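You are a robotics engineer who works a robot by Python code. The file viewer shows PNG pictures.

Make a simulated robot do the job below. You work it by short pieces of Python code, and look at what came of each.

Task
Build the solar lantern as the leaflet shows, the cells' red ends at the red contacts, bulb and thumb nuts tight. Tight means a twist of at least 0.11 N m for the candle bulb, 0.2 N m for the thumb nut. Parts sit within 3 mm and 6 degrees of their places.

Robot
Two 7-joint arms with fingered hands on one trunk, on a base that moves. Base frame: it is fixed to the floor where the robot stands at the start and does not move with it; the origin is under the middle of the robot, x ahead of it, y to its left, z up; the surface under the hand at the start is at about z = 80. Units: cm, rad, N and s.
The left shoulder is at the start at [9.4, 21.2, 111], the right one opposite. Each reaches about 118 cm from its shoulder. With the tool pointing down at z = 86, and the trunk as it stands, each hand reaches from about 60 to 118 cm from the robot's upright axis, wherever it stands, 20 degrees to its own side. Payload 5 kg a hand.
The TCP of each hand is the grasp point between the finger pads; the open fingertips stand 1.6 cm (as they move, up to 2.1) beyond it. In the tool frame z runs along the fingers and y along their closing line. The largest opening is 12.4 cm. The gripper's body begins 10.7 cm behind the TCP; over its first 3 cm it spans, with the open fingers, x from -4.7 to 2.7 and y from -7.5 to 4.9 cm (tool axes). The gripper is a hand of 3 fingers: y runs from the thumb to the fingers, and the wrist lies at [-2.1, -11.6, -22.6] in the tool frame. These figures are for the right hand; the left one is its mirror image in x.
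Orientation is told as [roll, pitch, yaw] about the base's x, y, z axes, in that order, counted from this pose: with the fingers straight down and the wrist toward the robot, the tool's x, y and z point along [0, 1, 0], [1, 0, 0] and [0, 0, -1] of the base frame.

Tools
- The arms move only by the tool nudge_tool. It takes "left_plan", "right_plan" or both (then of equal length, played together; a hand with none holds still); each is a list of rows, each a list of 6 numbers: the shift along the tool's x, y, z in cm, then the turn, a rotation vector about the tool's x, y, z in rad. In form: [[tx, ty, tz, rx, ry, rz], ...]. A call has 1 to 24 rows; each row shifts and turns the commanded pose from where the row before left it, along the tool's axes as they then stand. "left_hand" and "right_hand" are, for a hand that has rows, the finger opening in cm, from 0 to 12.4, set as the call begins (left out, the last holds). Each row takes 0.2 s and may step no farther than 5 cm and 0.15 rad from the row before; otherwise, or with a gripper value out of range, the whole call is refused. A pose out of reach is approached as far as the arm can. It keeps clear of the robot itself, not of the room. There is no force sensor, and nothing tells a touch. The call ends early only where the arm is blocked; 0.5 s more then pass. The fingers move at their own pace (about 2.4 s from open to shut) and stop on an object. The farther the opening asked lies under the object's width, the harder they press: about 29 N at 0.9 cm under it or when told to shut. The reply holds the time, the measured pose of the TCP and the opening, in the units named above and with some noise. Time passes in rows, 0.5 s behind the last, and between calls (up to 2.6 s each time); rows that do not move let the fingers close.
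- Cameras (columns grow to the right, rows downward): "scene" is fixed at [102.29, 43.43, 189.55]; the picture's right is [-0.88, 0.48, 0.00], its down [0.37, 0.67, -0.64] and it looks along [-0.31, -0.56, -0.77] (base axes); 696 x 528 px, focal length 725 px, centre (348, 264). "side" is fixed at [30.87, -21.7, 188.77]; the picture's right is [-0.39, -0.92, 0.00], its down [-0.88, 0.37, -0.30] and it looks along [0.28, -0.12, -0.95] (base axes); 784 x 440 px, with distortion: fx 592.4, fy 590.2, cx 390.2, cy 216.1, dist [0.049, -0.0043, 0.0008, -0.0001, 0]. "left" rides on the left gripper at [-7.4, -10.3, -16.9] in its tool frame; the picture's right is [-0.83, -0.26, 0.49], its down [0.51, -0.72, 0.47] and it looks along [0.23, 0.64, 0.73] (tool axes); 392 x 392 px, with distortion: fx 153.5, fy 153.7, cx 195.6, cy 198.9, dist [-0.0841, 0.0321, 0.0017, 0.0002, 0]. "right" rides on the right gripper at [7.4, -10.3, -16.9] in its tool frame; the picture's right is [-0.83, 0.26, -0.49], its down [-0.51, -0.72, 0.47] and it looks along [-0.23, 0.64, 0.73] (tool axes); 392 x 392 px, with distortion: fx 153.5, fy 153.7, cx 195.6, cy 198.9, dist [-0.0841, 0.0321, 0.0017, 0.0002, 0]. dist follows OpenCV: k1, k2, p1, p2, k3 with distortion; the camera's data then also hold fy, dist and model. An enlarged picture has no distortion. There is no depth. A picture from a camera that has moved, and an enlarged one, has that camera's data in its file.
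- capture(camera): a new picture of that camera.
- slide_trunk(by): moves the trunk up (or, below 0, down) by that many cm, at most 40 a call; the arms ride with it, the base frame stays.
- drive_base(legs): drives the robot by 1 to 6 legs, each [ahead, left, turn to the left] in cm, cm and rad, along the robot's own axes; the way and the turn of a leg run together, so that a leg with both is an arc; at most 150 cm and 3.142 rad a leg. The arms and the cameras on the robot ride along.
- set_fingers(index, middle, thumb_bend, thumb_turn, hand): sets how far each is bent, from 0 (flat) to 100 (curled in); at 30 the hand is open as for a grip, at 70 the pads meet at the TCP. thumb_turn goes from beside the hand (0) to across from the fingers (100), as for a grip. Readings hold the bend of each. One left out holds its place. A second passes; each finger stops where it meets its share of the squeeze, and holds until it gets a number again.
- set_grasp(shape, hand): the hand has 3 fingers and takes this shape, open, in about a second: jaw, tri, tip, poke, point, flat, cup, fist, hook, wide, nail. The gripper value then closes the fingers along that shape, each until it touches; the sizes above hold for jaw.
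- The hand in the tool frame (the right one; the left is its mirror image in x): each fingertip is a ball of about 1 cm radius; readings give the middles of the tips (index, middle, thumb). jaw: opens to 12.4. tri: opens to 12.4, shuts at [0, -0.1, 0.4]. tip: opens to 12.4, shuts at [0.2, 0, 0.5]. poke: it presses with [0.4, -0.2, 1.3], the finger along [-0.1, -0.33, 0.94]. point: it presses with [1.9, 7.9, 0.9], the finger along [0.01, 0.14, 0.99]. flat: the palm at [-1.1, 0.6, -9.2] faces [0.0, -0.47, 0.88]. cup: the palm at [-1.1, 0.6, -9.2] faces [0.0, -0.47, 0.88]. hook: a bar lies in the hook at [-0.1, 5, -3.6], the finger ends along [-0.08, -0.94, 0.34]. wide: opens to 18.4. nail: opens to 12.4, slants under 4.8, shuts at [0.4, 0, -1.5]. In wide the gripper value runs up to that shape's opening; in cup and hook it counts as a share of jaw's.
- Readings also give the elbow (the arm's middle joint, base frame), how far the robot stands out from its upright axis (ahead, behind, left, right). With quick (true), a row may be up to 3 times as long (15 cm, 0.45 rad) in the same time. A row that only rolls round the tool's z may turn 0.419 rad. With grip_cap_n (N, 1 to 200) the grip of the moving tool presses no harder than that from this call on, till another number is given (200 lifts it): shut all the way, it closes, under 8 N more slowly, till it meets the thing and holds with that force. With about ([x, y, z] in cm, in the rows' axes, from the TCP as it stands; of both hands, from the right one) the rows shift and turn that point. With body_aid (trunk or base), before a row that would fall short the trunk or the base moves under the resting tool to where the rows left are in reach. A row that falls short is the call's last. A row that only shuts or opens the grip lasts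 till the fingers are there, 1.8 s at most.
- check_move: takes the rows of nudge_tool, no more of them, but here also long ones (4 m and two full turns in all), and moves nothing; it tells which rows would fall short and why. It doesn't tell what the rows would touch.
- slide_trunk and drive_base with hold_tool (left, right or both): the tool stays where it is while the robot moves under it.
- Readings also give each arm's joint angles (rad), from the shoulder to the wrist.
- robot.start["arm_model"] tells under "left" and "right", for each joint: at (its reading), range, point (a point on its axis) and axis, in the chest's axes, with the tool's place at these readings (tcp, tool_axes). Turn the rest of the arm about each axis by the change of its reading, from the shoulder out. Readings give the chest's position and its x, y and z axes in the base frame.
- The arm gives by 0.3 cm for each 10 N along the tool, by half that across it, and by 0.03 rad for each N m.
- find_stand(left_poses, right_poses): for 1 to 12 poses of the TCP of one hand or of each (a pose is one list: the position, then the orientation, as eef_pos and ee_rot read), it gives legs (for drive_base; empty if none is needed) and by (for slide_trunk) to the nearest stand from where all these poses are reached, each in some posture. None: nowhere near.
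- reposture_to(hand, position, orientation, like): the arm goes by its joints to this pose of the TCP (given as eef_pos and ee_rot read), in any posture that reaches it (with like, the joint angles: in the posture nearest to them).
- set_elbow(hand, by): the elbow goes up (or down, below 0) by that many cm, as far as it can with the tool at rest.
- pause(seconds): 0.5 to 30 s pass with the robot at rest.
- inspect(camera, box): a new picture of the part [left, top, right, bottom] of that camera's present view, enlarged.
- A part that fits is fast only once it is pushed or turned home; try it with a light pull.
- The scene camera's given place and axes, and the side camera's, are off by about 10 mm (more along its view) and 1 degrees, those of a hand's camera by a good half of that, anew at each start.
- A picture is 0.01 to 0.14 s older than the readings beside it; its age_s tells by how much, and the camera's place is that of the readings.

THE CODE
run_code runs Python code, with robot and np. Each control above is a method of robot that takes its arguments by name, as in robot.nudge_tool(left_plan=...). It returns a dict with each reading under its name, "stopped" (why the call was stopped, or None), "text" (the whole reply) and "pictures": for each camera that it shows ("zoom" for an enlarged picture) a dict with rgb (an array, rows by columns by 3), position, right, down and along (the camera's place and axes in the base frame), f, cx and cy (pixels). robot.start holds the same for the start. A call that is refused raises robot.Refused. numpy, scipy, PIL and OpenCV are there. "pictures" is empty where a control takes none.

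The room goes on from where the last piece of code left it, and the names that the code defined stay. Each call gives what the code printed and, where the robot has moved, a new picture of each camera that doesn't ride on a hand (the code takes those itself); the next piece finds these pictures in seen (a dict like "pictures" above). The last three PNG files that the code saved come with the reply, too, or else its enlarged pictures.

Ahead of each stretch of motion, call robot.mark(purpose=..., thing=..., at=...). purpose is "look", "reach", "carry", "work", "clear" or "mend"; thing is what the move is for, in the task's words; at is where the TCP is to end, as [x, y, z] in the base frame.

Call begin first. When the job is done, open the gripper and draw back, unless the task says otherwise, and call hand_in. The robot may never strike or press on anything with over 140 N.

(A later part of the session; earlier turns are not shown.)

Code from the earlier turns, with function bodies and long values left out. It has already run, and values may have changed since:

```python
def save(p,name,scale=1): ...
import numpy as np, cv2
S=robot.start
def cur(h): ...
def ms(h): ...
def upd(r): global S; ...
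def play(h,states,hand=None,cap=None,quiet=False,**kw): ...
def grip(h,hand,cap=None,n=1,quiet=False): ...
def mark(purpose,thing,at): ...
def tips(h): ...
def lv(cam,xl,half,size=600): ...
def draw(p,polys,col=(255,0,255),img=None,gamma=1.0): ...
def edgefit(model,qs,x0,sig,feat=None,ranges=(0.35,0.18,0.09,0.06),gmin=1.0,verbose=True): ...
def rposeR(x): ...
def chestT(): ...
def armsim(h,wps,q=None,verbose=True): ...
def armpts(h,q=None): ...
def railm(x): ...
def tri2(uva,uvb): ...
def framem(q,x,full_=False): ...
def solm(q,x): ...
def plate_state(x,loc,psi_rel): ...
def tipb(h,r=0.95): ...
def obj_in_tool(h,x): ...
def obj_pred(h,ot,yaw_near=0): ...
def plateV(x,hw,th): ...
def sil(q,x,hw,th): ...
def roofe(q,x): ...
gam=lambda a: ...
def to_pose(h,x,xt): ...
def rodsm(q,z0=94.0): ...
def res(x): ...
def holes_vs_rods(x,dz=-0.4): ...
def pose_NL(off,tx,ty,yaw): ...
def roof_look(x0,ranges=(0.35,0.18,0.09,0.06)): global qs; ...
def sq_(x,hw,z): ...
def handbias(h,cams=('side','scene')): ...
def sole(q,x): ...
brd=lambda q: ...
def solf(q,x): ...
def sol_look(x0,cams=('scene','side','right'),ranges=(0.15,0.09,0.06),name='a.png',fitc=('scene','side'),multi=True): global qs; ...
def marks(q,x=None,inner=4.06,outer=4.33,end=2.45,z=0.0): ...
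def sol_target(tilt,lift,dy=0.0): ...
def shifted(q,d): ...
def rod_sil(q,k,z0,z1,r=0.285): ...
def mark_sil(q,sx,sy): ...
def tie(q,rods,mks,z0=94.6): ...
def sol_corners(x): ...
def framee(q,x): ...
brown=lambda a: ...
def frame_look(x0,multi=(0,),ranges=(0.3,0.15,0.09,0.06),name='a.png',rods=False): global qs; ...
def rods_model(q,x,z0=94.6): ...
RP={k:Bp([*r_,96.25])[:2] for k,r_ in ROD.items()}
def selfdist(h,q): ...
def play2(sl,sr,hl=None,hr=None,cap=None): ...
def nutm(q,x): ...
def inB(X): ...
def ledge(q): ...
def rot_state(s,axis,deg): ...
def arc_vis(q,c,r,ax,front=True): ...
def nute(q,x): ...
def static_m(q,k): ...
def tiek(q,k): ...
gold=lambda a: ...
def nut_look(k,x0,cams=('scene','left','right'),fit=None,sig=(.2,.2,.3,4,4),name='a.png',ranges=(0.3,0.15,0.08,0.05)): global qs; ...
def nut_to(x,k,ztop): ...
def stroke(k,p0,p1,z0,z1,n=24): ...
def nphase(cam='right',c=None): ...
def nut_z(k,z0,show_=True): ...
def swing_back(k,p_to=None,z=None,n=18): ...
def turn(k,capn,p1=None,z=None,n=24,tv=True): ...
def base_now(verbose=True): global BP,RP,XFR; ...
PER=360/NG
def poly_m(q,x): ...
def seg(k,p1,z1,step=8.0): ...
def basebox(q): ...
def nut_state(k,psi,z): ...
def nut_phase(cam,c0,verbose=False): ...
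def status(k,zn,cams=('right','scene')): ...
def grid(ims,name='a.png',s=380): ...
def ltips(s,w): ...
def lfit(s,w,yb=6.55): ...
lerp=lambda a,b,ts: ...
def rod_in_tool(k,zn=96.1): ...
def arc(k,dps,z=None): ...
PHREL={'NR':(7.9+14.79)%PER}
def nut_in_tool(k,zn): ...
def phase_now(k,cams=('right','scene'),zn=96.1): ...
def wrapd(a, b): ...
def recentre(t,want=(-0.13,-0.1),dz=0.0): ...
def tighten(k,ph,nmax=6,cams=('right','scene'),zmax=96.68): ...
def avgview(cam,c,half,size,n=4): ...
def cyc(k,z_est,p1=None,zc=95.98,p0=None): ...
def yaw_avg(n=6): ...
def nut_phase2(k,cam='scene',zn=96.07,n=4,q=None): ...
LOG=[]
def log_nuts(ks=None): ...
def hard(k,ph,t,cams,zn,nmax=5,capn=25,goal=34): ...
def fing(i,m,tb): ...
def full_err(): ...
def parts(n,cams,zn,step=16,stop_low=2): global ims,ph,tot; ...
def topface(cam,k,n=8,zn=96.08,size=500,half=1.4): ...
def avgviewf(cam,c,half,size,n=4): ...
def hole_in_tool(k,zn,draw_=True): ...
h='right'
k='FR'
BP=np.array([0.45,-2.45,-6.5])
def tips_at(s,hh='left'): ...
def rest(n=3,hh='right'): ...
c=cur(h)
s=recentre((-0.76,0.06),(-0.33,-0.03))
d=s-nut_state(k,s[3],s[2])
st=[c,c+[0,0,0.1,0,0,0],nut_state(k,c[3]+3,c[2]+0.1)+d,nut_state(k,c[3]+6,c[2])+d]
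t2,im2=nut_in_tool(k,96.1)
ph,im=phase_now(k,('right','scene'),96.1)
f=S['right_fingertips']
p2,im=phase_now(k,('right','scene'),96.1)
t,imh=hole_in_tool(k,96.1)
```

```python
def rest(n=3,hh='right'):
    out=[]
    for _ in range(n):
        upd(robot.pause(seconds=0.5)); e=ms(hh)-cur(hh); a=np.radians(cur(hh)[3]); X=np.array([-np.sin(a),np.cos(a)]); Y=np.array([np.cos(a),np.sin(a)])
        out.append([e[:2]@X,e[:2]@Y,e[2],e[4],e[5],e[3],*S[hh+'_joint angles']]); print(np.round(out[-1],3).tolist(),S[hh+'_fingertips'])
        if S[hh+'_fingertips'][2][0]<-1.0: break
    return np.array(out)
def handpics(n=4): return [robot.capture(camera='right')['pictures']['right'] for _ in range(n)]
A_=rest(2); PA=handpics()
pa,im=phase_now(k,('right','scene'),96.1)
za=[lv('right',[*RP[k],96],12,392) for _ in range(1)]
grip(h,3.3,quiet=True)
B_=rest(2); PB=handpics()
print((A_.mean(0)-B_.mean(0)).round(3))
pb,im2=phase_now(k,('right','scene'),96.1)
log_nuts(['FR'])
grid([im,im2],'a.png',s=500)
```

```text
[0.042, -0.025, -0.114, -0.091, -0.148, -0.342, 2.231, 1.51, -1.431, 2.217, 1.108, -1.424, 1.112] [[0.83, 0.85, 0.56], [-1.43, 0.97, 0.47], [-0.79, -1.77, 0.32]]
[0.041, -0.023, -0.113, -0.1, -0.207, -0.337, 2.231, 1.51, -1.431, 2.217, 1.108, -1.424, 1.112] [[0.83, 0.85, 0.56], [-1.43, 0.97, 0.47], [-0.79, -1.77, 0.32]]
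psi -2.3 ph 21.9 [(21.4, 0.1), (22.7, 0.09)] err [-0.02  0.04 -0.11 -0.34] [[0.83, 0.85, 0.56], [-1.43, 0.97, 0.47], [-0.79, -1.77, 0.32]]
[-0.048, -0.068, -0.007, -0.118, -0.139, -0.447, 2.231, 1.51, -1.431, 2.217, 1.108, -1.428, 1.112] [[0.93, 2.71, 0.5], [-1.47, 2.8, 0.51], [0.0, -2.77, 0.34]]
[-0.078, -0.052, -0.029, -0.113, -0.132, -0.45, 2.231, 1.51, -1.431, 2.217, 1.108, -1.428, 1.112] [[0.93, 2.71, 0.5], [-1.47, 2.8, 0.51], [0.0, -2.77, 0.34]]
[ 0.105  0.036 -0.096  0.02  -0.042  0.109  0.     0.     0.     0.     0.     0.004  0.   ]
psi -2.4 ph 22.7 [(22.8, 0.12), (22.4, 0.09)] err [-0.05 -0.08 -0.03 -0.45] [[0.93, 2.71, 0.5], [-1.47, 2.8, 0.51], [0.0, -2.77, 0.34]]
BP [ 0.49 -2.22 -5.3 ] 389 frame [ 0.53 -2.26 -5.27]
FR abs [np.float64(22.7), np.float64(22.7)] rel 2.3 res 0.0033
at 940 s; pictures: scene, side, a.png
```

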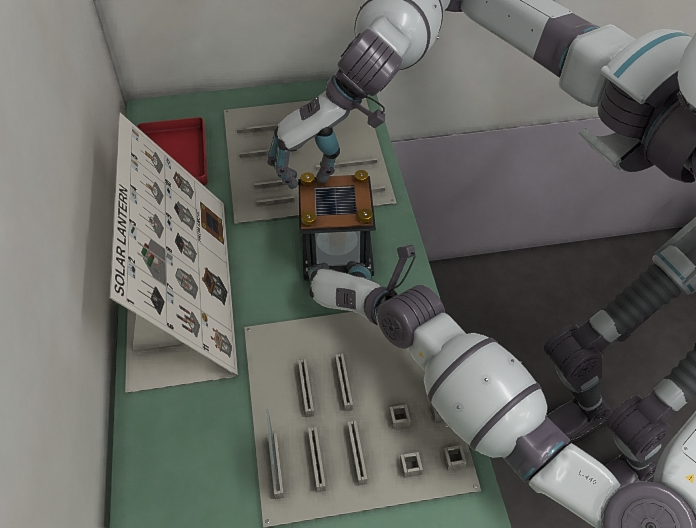

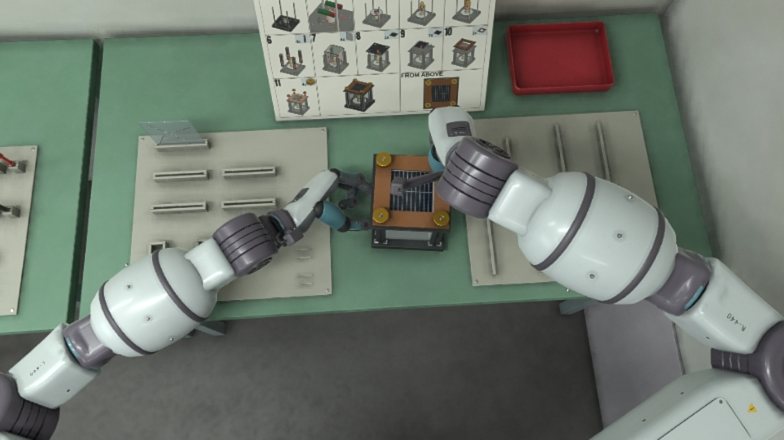

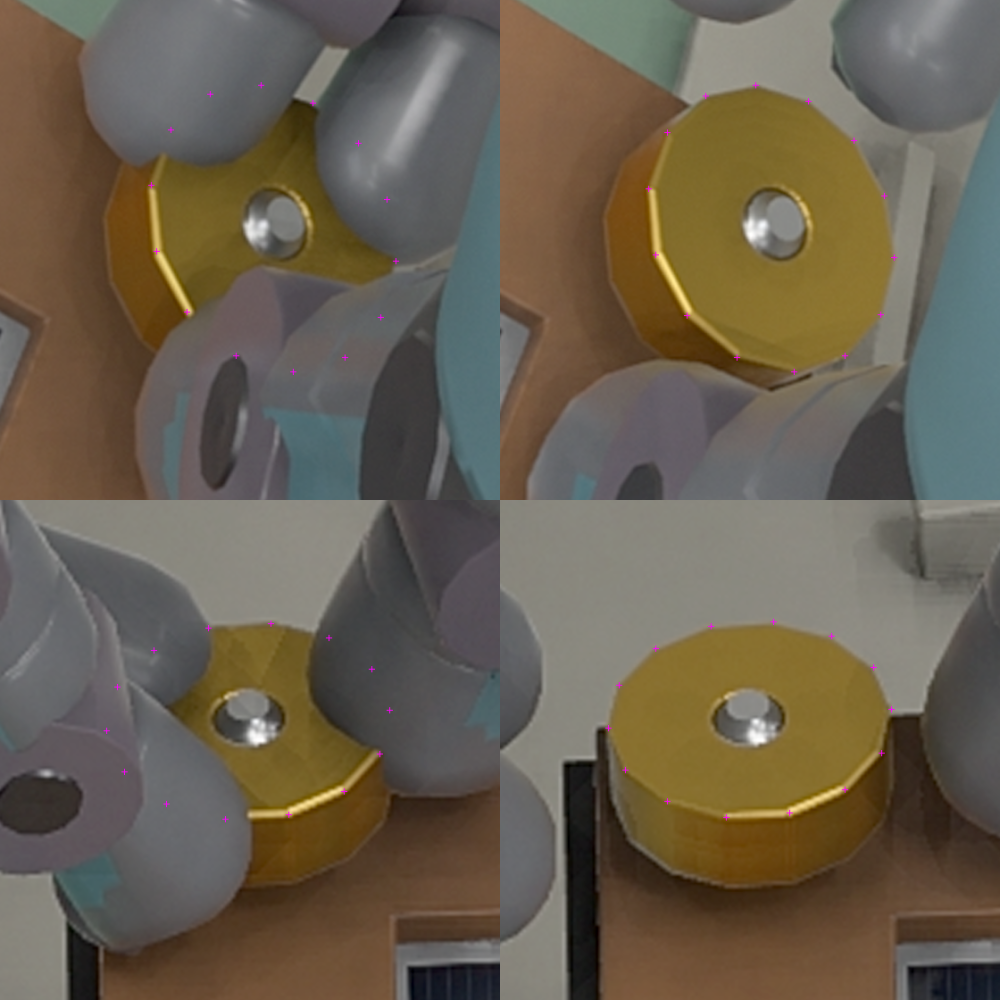

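```python
import os,glob
from PIL import Image
import json
fz=sorted(glob.glob('pics/*_zoom.png'),key=lambda s:int(os.path.basename(s).split('_')[0]))
im=Image.open(fz[-1]); print(fz[-1],im.size,im.info)
q=lv('scene',[*RP['FR'],95.7],2.0,700); print({kk:(v if not hasattr(v,'shape') or v.size<10 else v.shape) for kk,v in q.items()})
```

```text
pics/4818_zoom.png (696, 528) {}
{'position': array([102.29,  43.43, 189.55]), 'right': array([-0.877,  0.481,  0.   ]), 'down': array([ 0.369,  0.674, -0.64 ]), 'along': array([-0.308, -0.561, -0.768]), 'f': np.float64(23646.285097078548), 'cx': np.float64(1669.6781694596857), 'cy': np.float64(3138.646801010952), 'age_s': 0.042, 'rgb': (700, 700, 3), 'cam': 'scene'}
at 940 s; pictures: 4821_zoom.png
```

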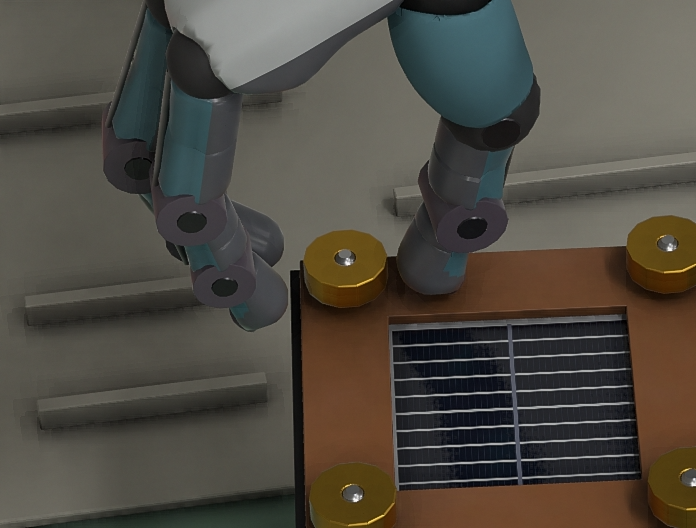

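```python
ref=np.asarray(Image.open('pics/4821_zoom.png').convert('RGB')).astype(np.float32)
cx0,cy0=345,258
tpl=ref[cy0-16:cy0+17,cx0-18:cx0+19]
cands=[]
for f in fz+['pics/4821_zoom.png']:
    n=int(os.path.basename(f).split('_')[0])
    if n<3900: continue
    a=np.asarray(Image.open(f).convert('RGB'))
    if a.shape[:2]!=(528,696): continue
    sub=a[200:330,270:430].astype(np.float32)
    r=cv2.matchTemplate(sub,tpl,cv2.TM_CCOEFF_NORMED); _,mx,_,loc=cv2.minMaxLoc(r)
    if mx>0.9: cands.append((n,round(mx,3),270+loc[0]+18,200+loc[1]+16))
print(len(cands)); print(cands)
```

```text
64
[(3986, 0.933, 347, 257), (4001, 0.942, 347, 257), (4008, 0.938, 347, 257), (4015, 0.908, 347, 257), (4165, 0.926, 350, 254), (4366, 0.935, 349, 255), (4385, 0.969, 349, 255), (4449, 0.925, 348, 233), (4451, 0.925, 348, 233), (4453, 0.925, 348, 233), (4455, 0.925, 348, 233), (4457, 0.925, 348, 233), (4459, 0.924, 348, 233), (4461, 0.925, 348, 233), (4463, 0.925, 348, 233), (4497, 0.947, 350, 237), (4499, 0.947, 350, 237), (4501, 0.947, 350, 237), (4503, 0.947, 350, 237), (4505, 0.947, 350, 237), (4507, 0.947, 350, 237), (4509, 0.947, 350, 237), (4511, 0.947, 350, 237), (4516, 0.925, 348, 233), (4534, 0.947, 350, 237), (4552, 0.925, 348, 257), (4554, 0.925, 348, 257), (4556, 0.925, 348, 257), (4558, 0.925, 348, 257), (4560, 0.925, 348, 257), (4562, 0.925, 348, 257), (4564, 0.925, 348, 257), (4566, 0.926, 348, 257), (4600, 0.949, 350, 255), (4602, 0.95, 350, 255), (4604, 0.949, 350, 255), (4606, 0.95, 350, 255), (4608, 0.949, 350, 255), (4610, 0.95, 350, 255), (4612, 0.949, 350, 255), (4614, 0.949, 350, 255), (4643, 0.945, 350, 255), (4693, 0.936, 346, 252), (4695, 0.936, 346, 252), (4697, 0.936, 346, 252), (4699, 0.936, 346, 252), (4701, 0.936, 346, 252), (4703, 0.936, 346, 252), (4705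, 0.936, 346, 252), (4707, 0.936, 346, 252), (4726, 0.912, 346, 253), (4749, 0.961, 346, 258), (4760, 0.921, 345, 258), (4781, 0.921, 345, 258), (4797, 0.999, 345, 258), (4804, 0.997, 345, 252), (4806, 0.997, 345, 252), (4808, 0.997, 345, 252), (4810, 0.997, 345, 252), (4812, 0.997, 345, 252), (4814, 0.997, 345, 252), (4816, 0.997, 345, 252), (4818, 0.997, 345, 252), (4821, 1.0, 345, 258)]
at 940 s; pictures: none, as the robot has not moved
```

```python
groups={'NR_a':[n for n,_,_,_ in cands if 4449<=n<=4463],'NR_b':[n for n,_,_,_ in cands if 4552<=n<=4566],
 'FR45':[4385],'FR45g':[4366],'FR66a':[n for n,_,_,_ in cands if 4497<=n<=4511],'FR66b':[n for n,_,_,_ in cands if 4600<=n<=4614],'FR67':[n for n,_,_,_ in cands if 4693<=n<=4707],'FR68':[4749],'FRnow':[n for n,_,_,_ in cands if 4804<=n<=4818]}
cd={n:(x,y) for n,_,x,y in cands}
def patch(ns,R=56):
    x,y=cd[ns[0]]; return np.mean([np.asarray(Image.open('pics/%d_zoom.png'%n).convert('RGB')).astype(np.float32)[y-R:y+R,x-R:x+R] for n in ns],0)
PT_={g:patch(ns) for g,ns in groups.items()}
def measure(a):
    R=a.shape[0]//2; U=8; b=cv2.resize(a,None,fx=U,fy=U,interpolation=cv2.INTER_CUBIC); yy,xx=np.mgrid[:b.shape[0],:b.shape[1]]; xx=(xx+0.5)/U-R; yy=(yy+0.5)/U-R
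    yl=(b[...,1]-b[...,2])/(b[...,0]+b[...,1]+20)
    top=np.median(yl[(np.hypot(xx,yy/0.78)>15)&(np.hypot(xx,yy/0.78)<22)])
    w=np.clip(1-yl/top,0,1); w=np.clip((w-0.3)/0.4,0,1)*(np.hypot(xx,(yy-0.5)/0.8)<14)
    lum=b.mean(2); l0=np.median(lum[np.hypot(xx-0.5,yy+3.5)<3]); m=((abs(lum-l0)<9)&(np.hypot(xx-0.5,yy+3)<8.5)).astype(np.uint8)
    m=cv2.morphologyEx(m,cv2.MORPH_OPEN,np.ones((15,15),np.uint8)); nl,lab=cv2.connectedComponents(m); m=lab==lab[int((R-3.5)*U),int((R+0.5)*U)]
    return np.array([(w*xx).sum()/w.sum(),(w*yy).sum()/w.sum(),w.sum()/U/U,xx[m].mean(),yy[m].mean(),m.sum()/U/U])
for g,a in PT_.items():
    v=measure(a); print(g,v.round(2),'rim-tip dy %.2f'%(v[1]-v[4]))
save(np.concatenate([np.concatenate([cv2.resize(np.clip(a[36:76,36:76],0,255).astype(np.uint8),(320,320),interpolation=cv2.INTER_CUBIC) for a in (list(PT_.values())+[list(PT_.values())[-1]])[i:i+5]],1) for i in (0,5)],0),'a.png')
```

```text
NR_a [  0.72   0.2  256.21   0.59  -3.41  96.  ] rim-tip dy 3.61
NR_b [  0.72   0.21 256.14   0.6   -3.4   95.97] rim-tip dy 3.61
FR45 [  0.42   0.27 251.01   0.23  -4.32  68.05] rim-tip dy 4.59
FR45g [  0.63   0.18 248.14   0.46  -4.36  65.94] rim-tip dy 4.53
FR66a [ -0.12  -0.   252.95  -0.47  -4.58  69.67] rim-tip dy 4.58
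FR66b [ -0.    -0.03 252.8   -0.41  -4.55  70.66] rim-tip dy 4.52
FR67 [  0.18   0.64 252.66  -0.11  -3.97  70.02] rim-tip dy 4.61
FR68 [  0.6    0.11 249.91   0.68  -4.39  67.05] rim-tip dy 4.51
FRnow [  0.32   0.13 254.67   0.13  -4.51  68.22] rim-tip dy 4.64
at 940 s; pictures: a.png
```

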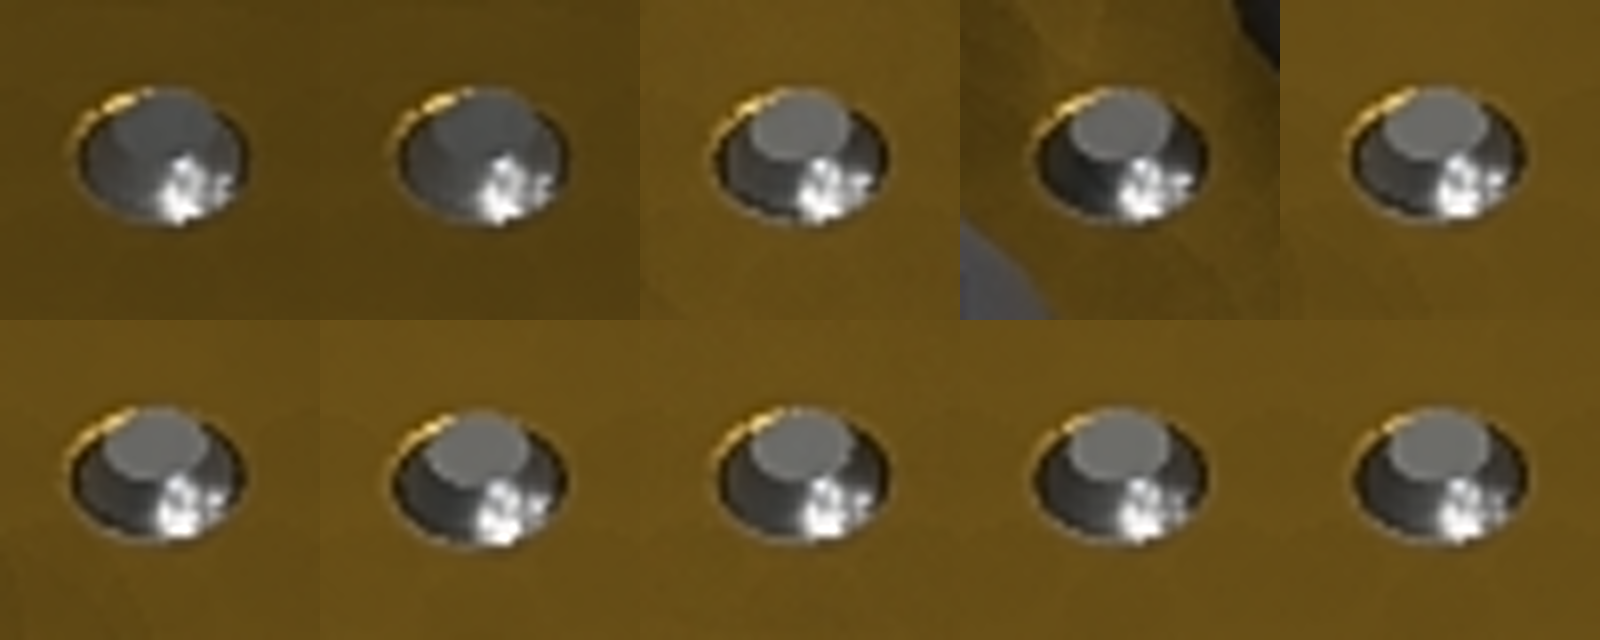

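```python
log_nuts()
for r_ in LOG: print(r_[1],'%.1f %.2f rel %.1f'%(r_[2],r_[3],(r_[2]-r_[3])%PER))
print(PHREL)
```

```text
BP [ 0.48 -2.22 -5.3 ] 380 frame [ 0.53 -2.26 -5.27]
NR abs [np.float64(24.0), np.float64(24.2)] rel 3.6 res 0.0034
FL abs [np.float64(25.5), np.float64(25.5)] rel 5.1 res 0.0038
NL abs [np.float64(22.8), np.float64(22.8)] rel 2.3 res 0.0048
FR abs [np.float64(22.7), np.float64(22.7)] rel 2.3 res 0.0033
NR 9.9 -16.21 rel 0.4
FL 11.9 -16.21 rel 2.4
NL 8.6 -16.21 rel 24.8
NR 9.9 -17.16 rel 1.4
FL 12.2 -17.16 rel 3.7
NL 8.5 -17.16 rel 25.7
NR 9.6 -17.82 rel 1.7
FL 11.7 -17.82 rel 3.8
NL 7.9 -17.82 rel 0.0
NR 11.9 -15.35 rel 1.5
FL 14.3 -15.35 rel 3.9
NL 10.8 -15.35 rel 0.4
NR 18.4 -6.45 rel 24.9
FL 9.4 -6.45 rel 15.9
NL 15.4 -6.45 rel 21.9
FR 20.0 -6.45 rel 0.7
NR 22.1 -6.42 rel 2.8
FL 23.6 -6.42 rel 4.3
NL 20.6 -6.42 rel 1.3
FR 17.6 -6.42 rel 24.0
FR 17.6 -5.57 rel 23.2
FR 22.7 -5.30 rel 2.3
NR 24.0 -5.30 rel 3.6
FL 25.5 -5.30 rel 5.1
NL 22.8 -5.30 rel 2.3
FR 22.7 -5.30 rel 2.3
{'NR': 22.689999999999998, 'FL': 24.5}
at 940 s; pictures: 4885_zoom.png, 4887_zoom.png, 4889_zoom.png
```

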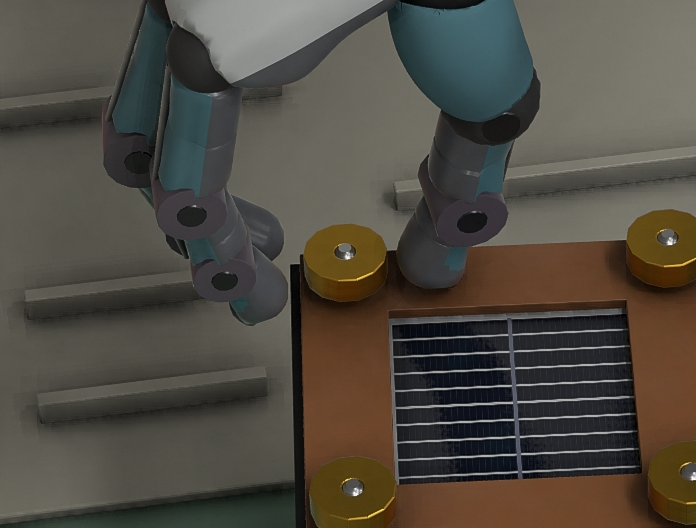

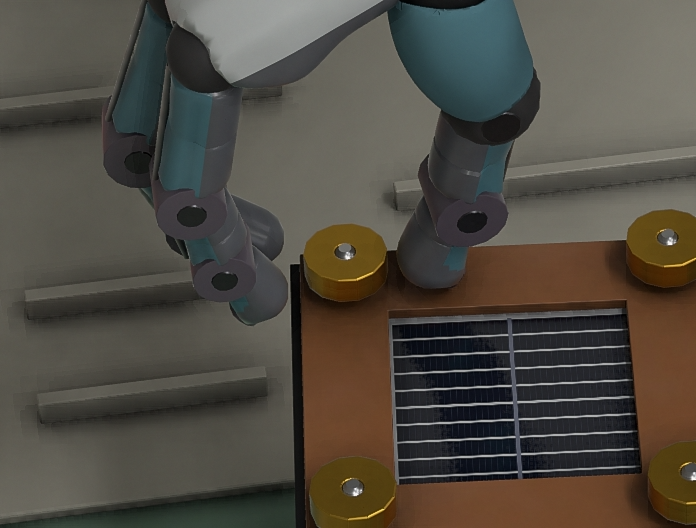

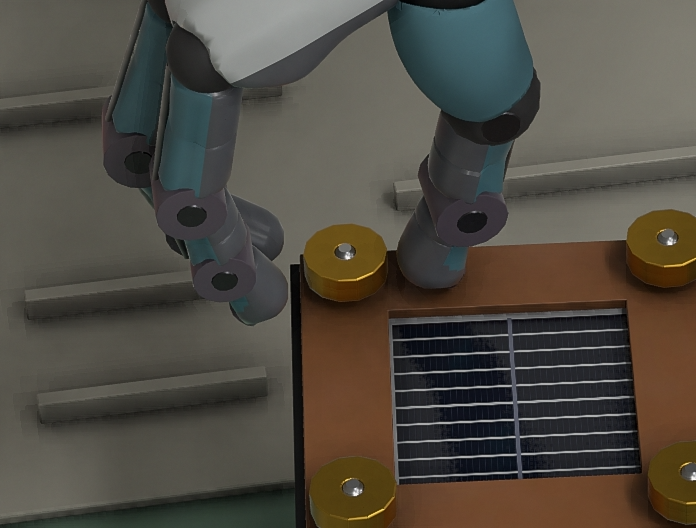

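```python
mark('work','thumb nut',[*RP[k],96.4])
t,im=hole_in_tool(k,96.1)
c=cur(h); s=recentre(t,(-0.36,-0.08)); d=s-nut_state(k,s[3],s[2])
st=[nut_state(k,c[3]+p,c[2]+u)+d for p,u in [(4,0.1),(11,0.2),(19,0.2),(26,0.1),(30,0.0)]]
play(h,st,quiet=True,quick=True,cap=40)
full_err(); t,im=hole_in_tool(k,96.1); print(ms(h))
ph=22.7
if abs(t[0]+0.38)<0.15 and abs(t[1]+0.08)<0.15:
    upd(robot.set_fingers(index=70,middle=70,thumb_bend=69,hand='right'))
    p2,im=phase_now(k,('right','scene'),96.1); full_err(); print('adv',wrapd(ph,p2)); ph=p2; ims=[im]
    t,imh=hole_in_tool(k,96.1)
    grid([[imh],[im[0]],[im[1]]],'a.png',s=500)
```

```text
hole in tool [-0.27  0.05  0.33] seen-RP [0.14 0.02] score 0.21
   tool err x -0.04 y -0.17 z -0.08  twist -0.43 yaw -0.64 bend [59.0, 59.0, 59.0, 100.0]
hole in tool [-0.33 -0.27  0.28] seen-RP [-0.06  0.02] score 0.20
[ 5.026 -7.225 96.381 27.361 -0.204 -0.223]
at 942 s; pictures: scene, side, 4891_zoom.png, 4896_zoom.png
```

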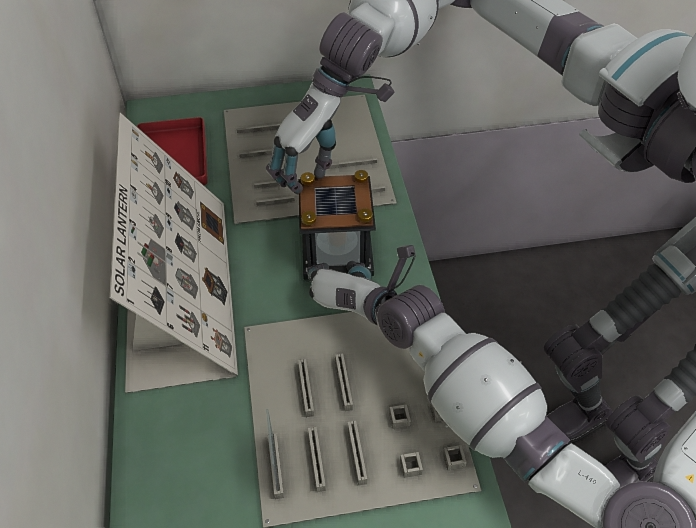

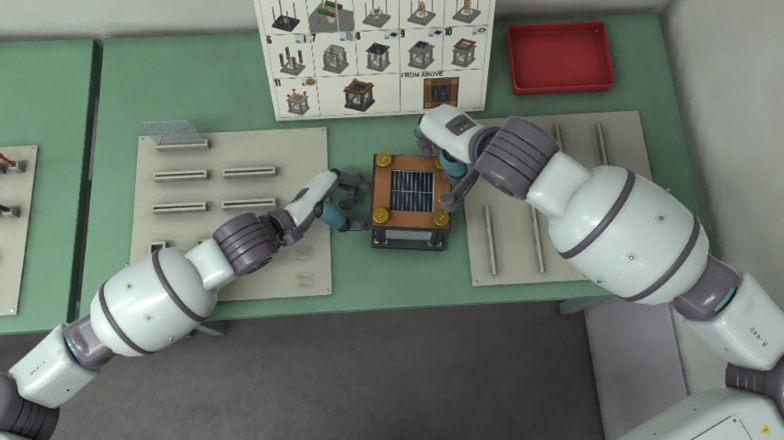

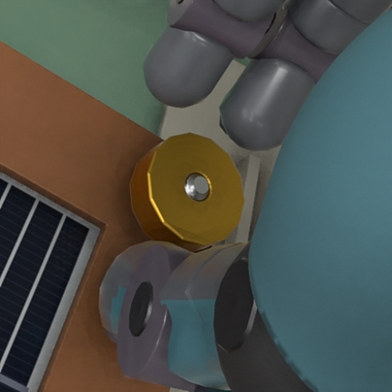

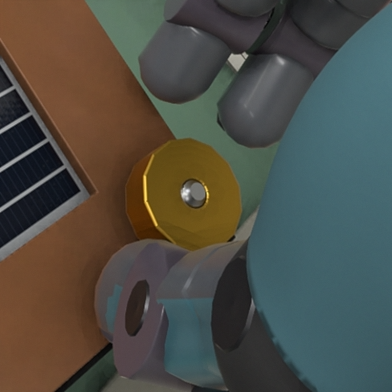

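```python
upd(robot.set_fingers(index=71,middle=71,thumb_bend=68.5,hand='right'))
p2,im=phase_now(k,('right','scene'),96.1); full_err(); print('adv',wrapd(ph,p2)); ph=p2; ims=[im]
t,imh=hole_in_tool(k,96.1)
grid([[imh],[im[0]],[im[1]]],'a.png',s=500)
```

```text
psi 27.4 ph 4.1 [(3.2, 0.13), (5.2, 0.11)] err [-0.05 -0.13  0.08 -0.55] [[0.79, 0.75, 0.41], [-1.52, 0.8, 0.28], [-0.04, -1.93, 0.46]]
   tool err x -0.10 y -0.11 z 0.08  twist -0.39 yaw -0.55 bend [70.0, 71.0, 69.0, 100.0]
adv 18.57649401989386
hole in tool [ 0.15 -0.69  0.44] seen-RP [-0.58  0.22] score 0.15
at 943 s; pictures: scene, side, a.png
```

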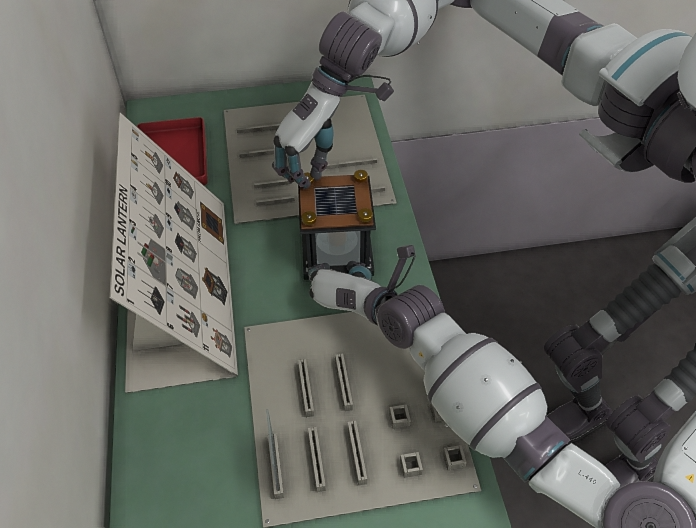

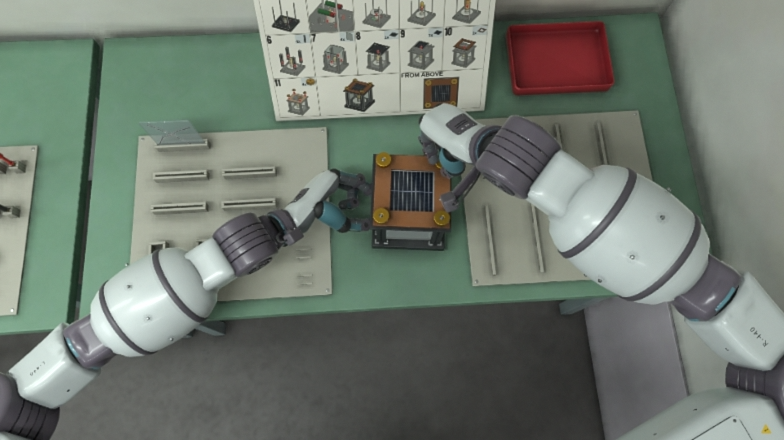

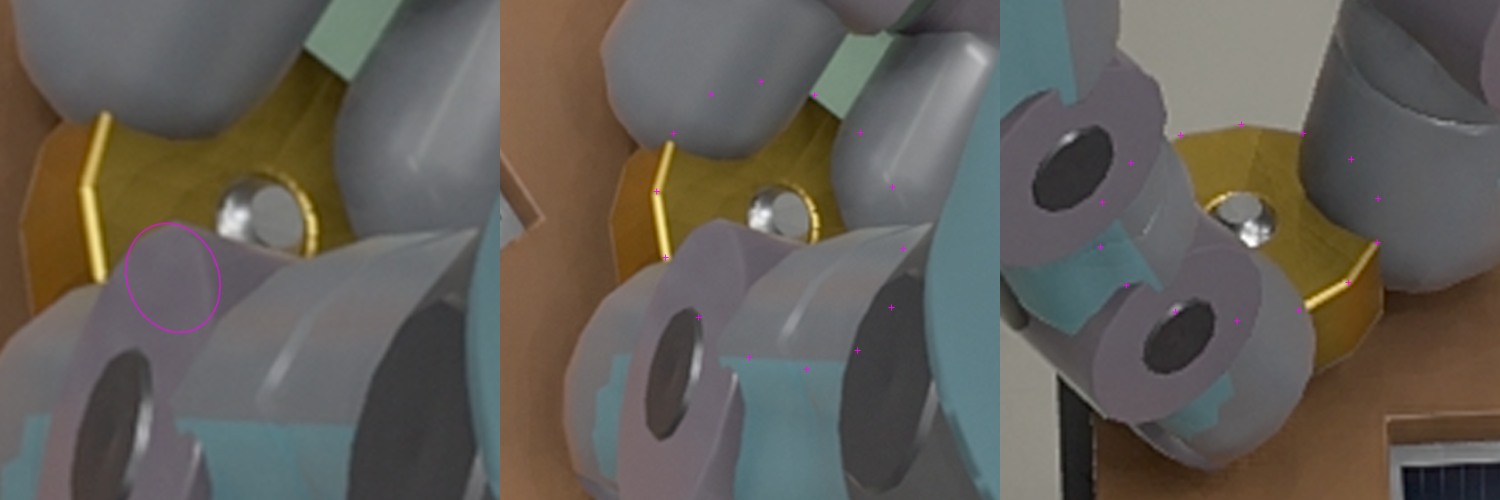

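```python
ph=4.4; tot=0; ims=[]
def brisk(n,cams,step=14):
    global ph,tot,ims
    for i in range(n):
        play(h,arc(k,[-step]),quiet=True,quick=True)
        p2,im=phase_now(k,cams,96.1); ims.append(im); full_err(); f=S['right_fingertips']
        if not np.isfinite(p2): break
        d=wrapd(ph,p2); ph=p2; tot+=d; print('   advance %.1f tot %.1f'%(d,tot))
        if ms(h)[2]>96.7 or f[2][0]<-0.7 or f[2][0]>0.6 or f[2][1]>-1.3: break
    grid(ims[-4:],'a.png',s=420); base_now()
brisk(3,('right','scene'))
```

```text
psi 13.5 ph 0.2 [(1.4, 0.09), (24.4, 0.08)] err [-0.19 -0.12  0.01 -0.53] [[0.93, 0.77, 0.28], [-1.48, 1.07, 0.4], [-0.27, -1.78, 0.54]]
   tool err x -0.07 y -0.21 z 0.01  twist -0.49 yaw -0.53 bend [71.0, 70.0, 70.0, 100.0]
   advance 4.2 tot 4.2
psi -0.3 ph 8.7 [(9.3, 0.15), (7.2, 0.09)] err [-0.17 -0.13 -0.04 -0.34] [[0.92, 1.14, 0.46], [-1.45, 1.13, 0.49], [0.12, -1.62, 0.31]]
   tool err x -0.13 y -0.17 z -0.04  twist -0.41 yaw -0.34 bend [69.0, 70.0, 68.0, 100.0]
   advance 17.3 tot 21.4
psi -14.5 ph 3.5 [(0.6, 0.04), (10.0, 0.03)] err [-0.18 -0.08 -0.12 -0.46] [[1.12, 1.22, 0.53], [-1.61, 0.8, 0.32], [-0.11, -1.35, 0.4]]
   tool err x -0.12 y -0.16 z -0.12  twist -0.48 yaw -0.46 bend [68.0, 71.0, 68.0, 100.0]
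   advance 5.2 tot 26.7
BP [ 0.5  -2.11 -5.05] 189 frame [ 0.53 -2.13 -5.15]
at 946 s; pictures: scene, side, a.png
```

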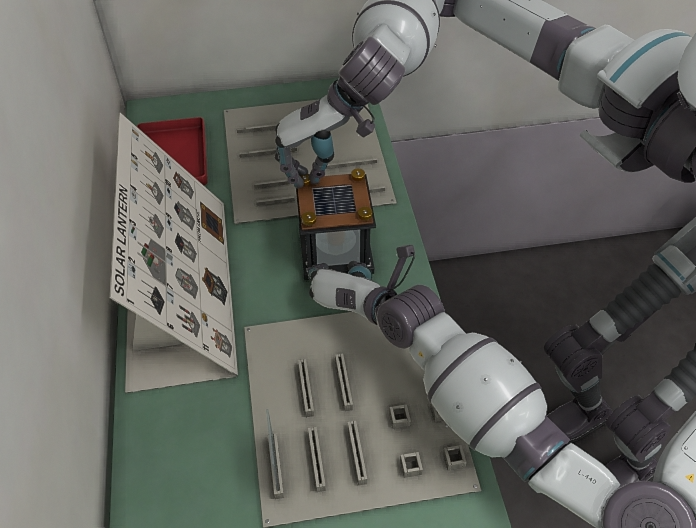

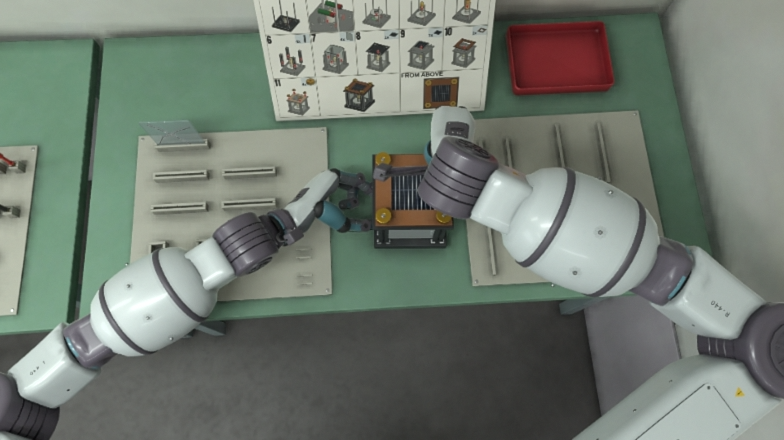

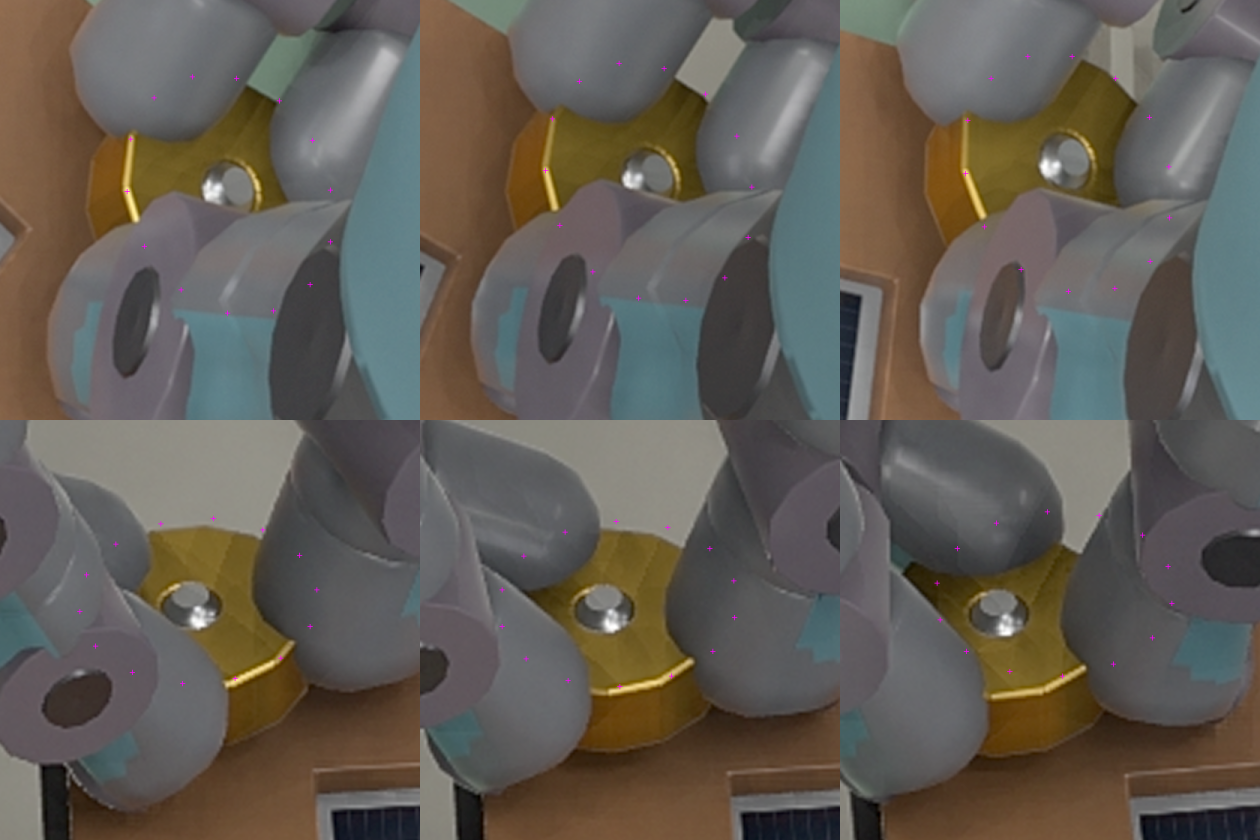

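```python
def base_find(guesses):
    global BP
    best=None
    for g in guesses:
        BP=np.array(g,float); base_now(verbose=False); base_now(verbose=False)
        qs_,m=base_now(verbose=False); x=edgefit(m,qs_,BP,[.1,.1,1],feat=gam,ranges=(0.04,),verbose=False); n=edgefit.inl
        if best is None or n>best[0]: best=(n,BP.copy())
        if n>300: break
    BP=best[1]; return base_now()
qs_,m_=base_find([[0.85,-2.3,-1.5],[0.7,-2.4,-2.5],[1.0,-2.2,0]])
im1=[draw(q,m_(q,BP),gamma=0.7) for q in qs_]
save(np.concatenate([cv2.resize(i,(700,700)) for i in im1],1),'b.png')
p2,im=phase_now(k,('right','scene'),96.1)
t,imh=hole_in_tool(k,96.1)
print([inB(p).round(2) for p in tips('left')], (ms('left')-cur('left')).round(2))
grid([[imh],[im[0]],[im[1]]],'a.png',s=500)
```

```text
BP [ 0.73 -2.4  -2.  ] 331 frame [ 0.78 -2.44 -1.99]
psi -14.5 ph 2.7 [(2.2, 0.12), (3.4, 0.11)] err [-0.18 -0.08 -0.12 -0.46] [[1.12, 1.22, 0.53], [-1.61, 0.8, 0.32], [-0.11, -1.35, 0.4]]
hole in tool [-0.24  0.34  0.24] seen-RP [-0.14 -0.06] score 0.16
[array([ 2.9 ,  6.32, 83.15]), array([ 0.27, 12.41, 85.63]), array([-2.64,  6.78, 83.35])] [-0.04  0.18  0.92 -0.1  -0.49  0.05]
at 946 s; pictures: b.png, a.png
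```

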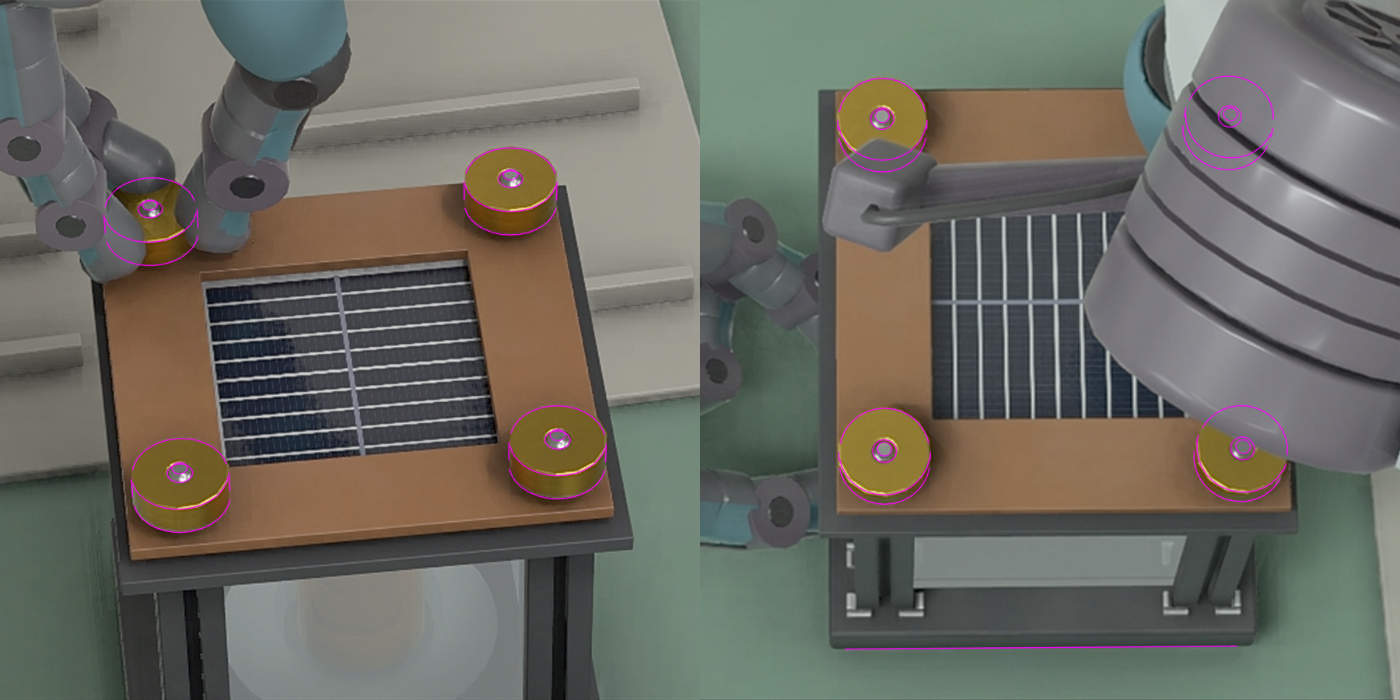

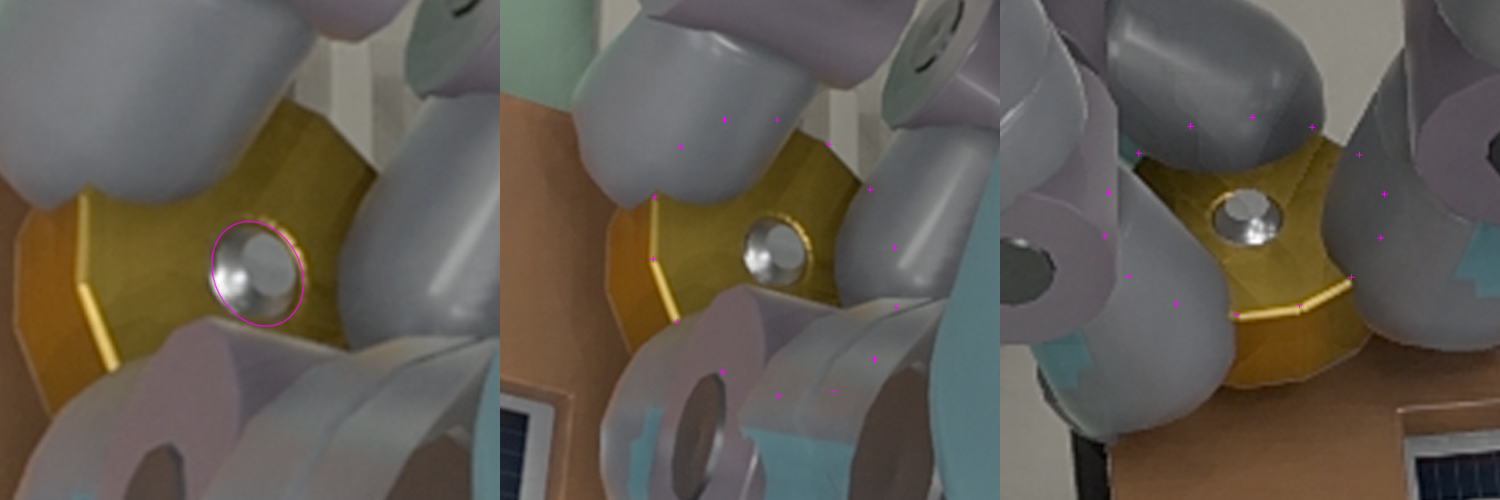

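```python
def arc(k,dps,z=None):
    """turn about the held nut from the present command"""
    c=cur(h); z=c[2] if z is None else z; d=c-nut_state(k,c[3],c[2]); out=[]
    for p in dps:
        a=np.radians(p); e=d.copy(); e[:2]=np.array([[np.cos(a),-np.sin(a)],[np.sin(a),np.cos(a)]])@d[:2]; out.append(nut_state(k,c[3]+p,z)+e)
    return out
def wrapc(a,b): return (a-b+PER/2-2)%PER-PER/2+2
def small(n,cams,step=7):
    global ph,tot,ims
    for i in range(n):
        play(h,arc(k,[-step]),quiet=True)
        p2,im=phase_now(k,cams,96.1); ims.append(im); f=S['right_fingertips']
        if not np.isfinite(p2): break
        d=wrapc(ph,p2); ph=p2; tot+=d; print('   advance %.1f tot %.1f'%(d,tot))
        if ms(h)[2]>96.7 or f[2][0]<-0.8 or f[2][0]>0.7 or f[2][1]>-1.1: break
    grid(ims[-4:],'a.png',s=400); base_now()
ph=2.7; tot=0; ims=[]
small(4,('right','scene'))
```

```text
psi -21.5 ph 2.3 [(1.6, 0.1), (3.3, 0.09)] err [ 0.15 -0.51  0.13 -0.48] [[0.91, 1.27, 0.46], [-1.41, 0.2, -0.01], [-0.14, -1.86, 0.56]]
   advance 0.4 tot 0.4
psi -28.5 ph 2.7 [(2.8, 0.12), (2.5, 0.07)] err [-0.08 -0.47  0.17 -0.48] [[1.05, 1.29, 0.54], [-1.41, 0.43, 0.03], [-0.19, -1.72, 0.51]]
   advance -0.4 tot -0.0
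psi -35.3 ph 2.0 [(2.2, 0.12), (1.5, 0.09)] err [-0.14 -0.41  0.11 -0.35] [[0.91, 1.27, 0.48], [-1.34, 0.55, 0.05], [-0.23, -1.67, 0.27]]
   advance 0.7 tot 0.7
psi -42.3 ph 17.3 [(17.3, 0.08), (13.3, 0.01)] err [-0.13 -0.41  0.13 -0.29] [[0.83, 1.32, 0.52], [-1.36, 0.31, 0.14], [-0.16, -1.93, 0.56]]
   advance 10.4 tot 11.2
BP [ 0.76 -2.17 -0.98] 235 frame [ 0.83 -2.08 -0.57]
at 949 s; pictures: scene, side, a.png
```

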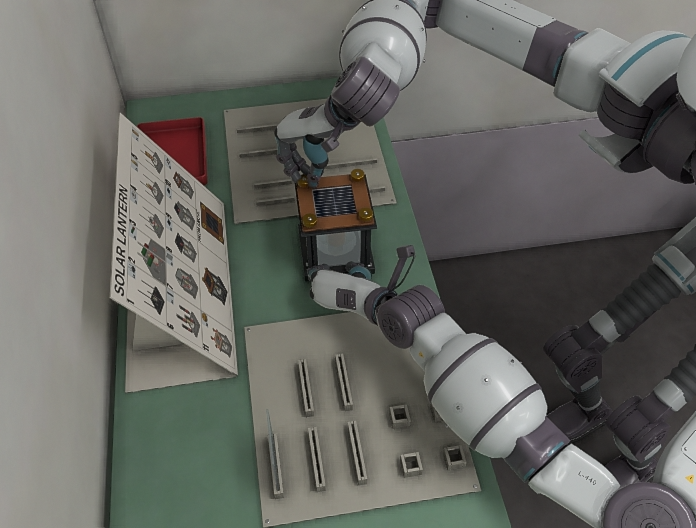

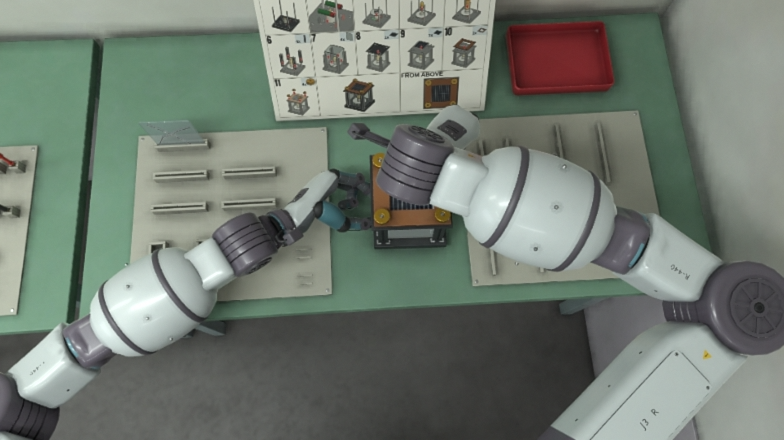

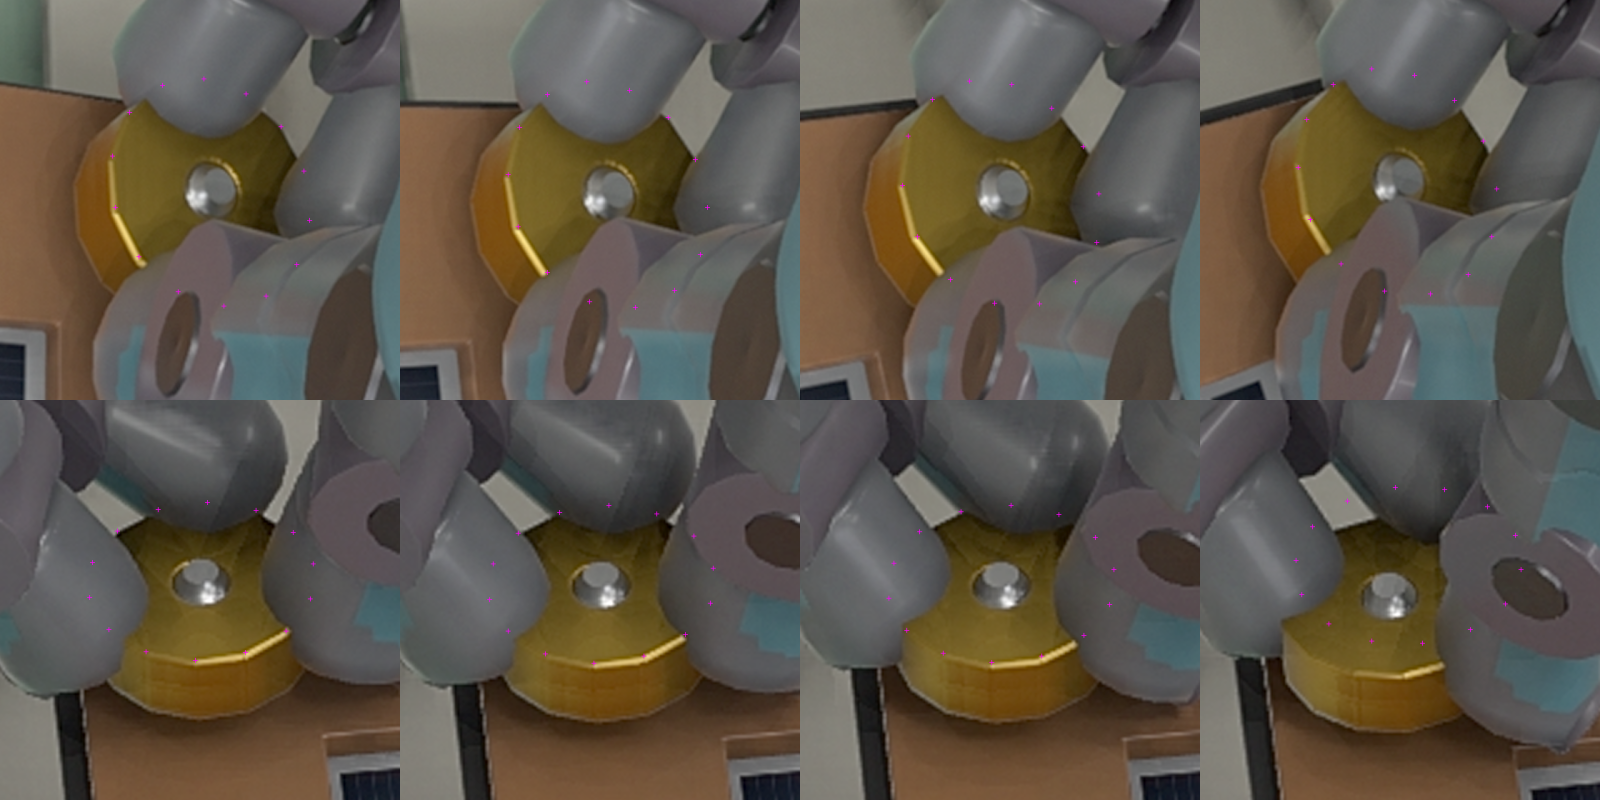

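```python
qs_,m_=base_find([[0.9,-2.1,0],[0.85,-2.0,-0.5],[1.0,-2.0,1]])
log_nuts(['NR','FL','NL'])
p2,im=phase_now(k,('right','scene'),96.1)
t,imh=hole_in_tool(k,96.1)
print([inB(p).round(2) for p in tips('left')], (ms('left')-cur('left')).round(2))
grid([[imh],[im[0]],[im[1]]],'a.png',s=500)
```

```text
BP [ 0.78 -2.04 -0.58] 275 frame [ 0.83 -2.07 -0.56]
BP [ 0.78 -2.04 -0.58] 276 frame [ 0.83 -2.08 -0.56]
NR abs [np.float64(8.7), np.float64(8.7)] rel 9.2 res 0.0082
FL abs [np.float64(5.9), np.float64(5.9)] rel 6.5 res 0.0039
NL abs [np.float64(3.3), np.float64(2.9)] rel 3.9 res 0.0049
psi -42.3 ph 13.9 [(16.0, 0.06), (12.9, 0.09)] err [-0.13 -0.41  0.13 -0.29] [[0.83, 1.32, 0.52], [-1.36, 0.31, 0.14], [-0.16, -1.93, 0.56]]
hole in tool [0.47 0.06 0.49] seen-RP [ 0.02 -0.14] score 0.15
[array([ 2.88,  5.96, 83.07]), array([ 0.46, 12.14, 85.57]), array([-2.37,  6.58, 83.3 ])] [-0.1   0.3   0.84  0.11 -0.28 -0.01]
at 949 s; pictures: a.png
```

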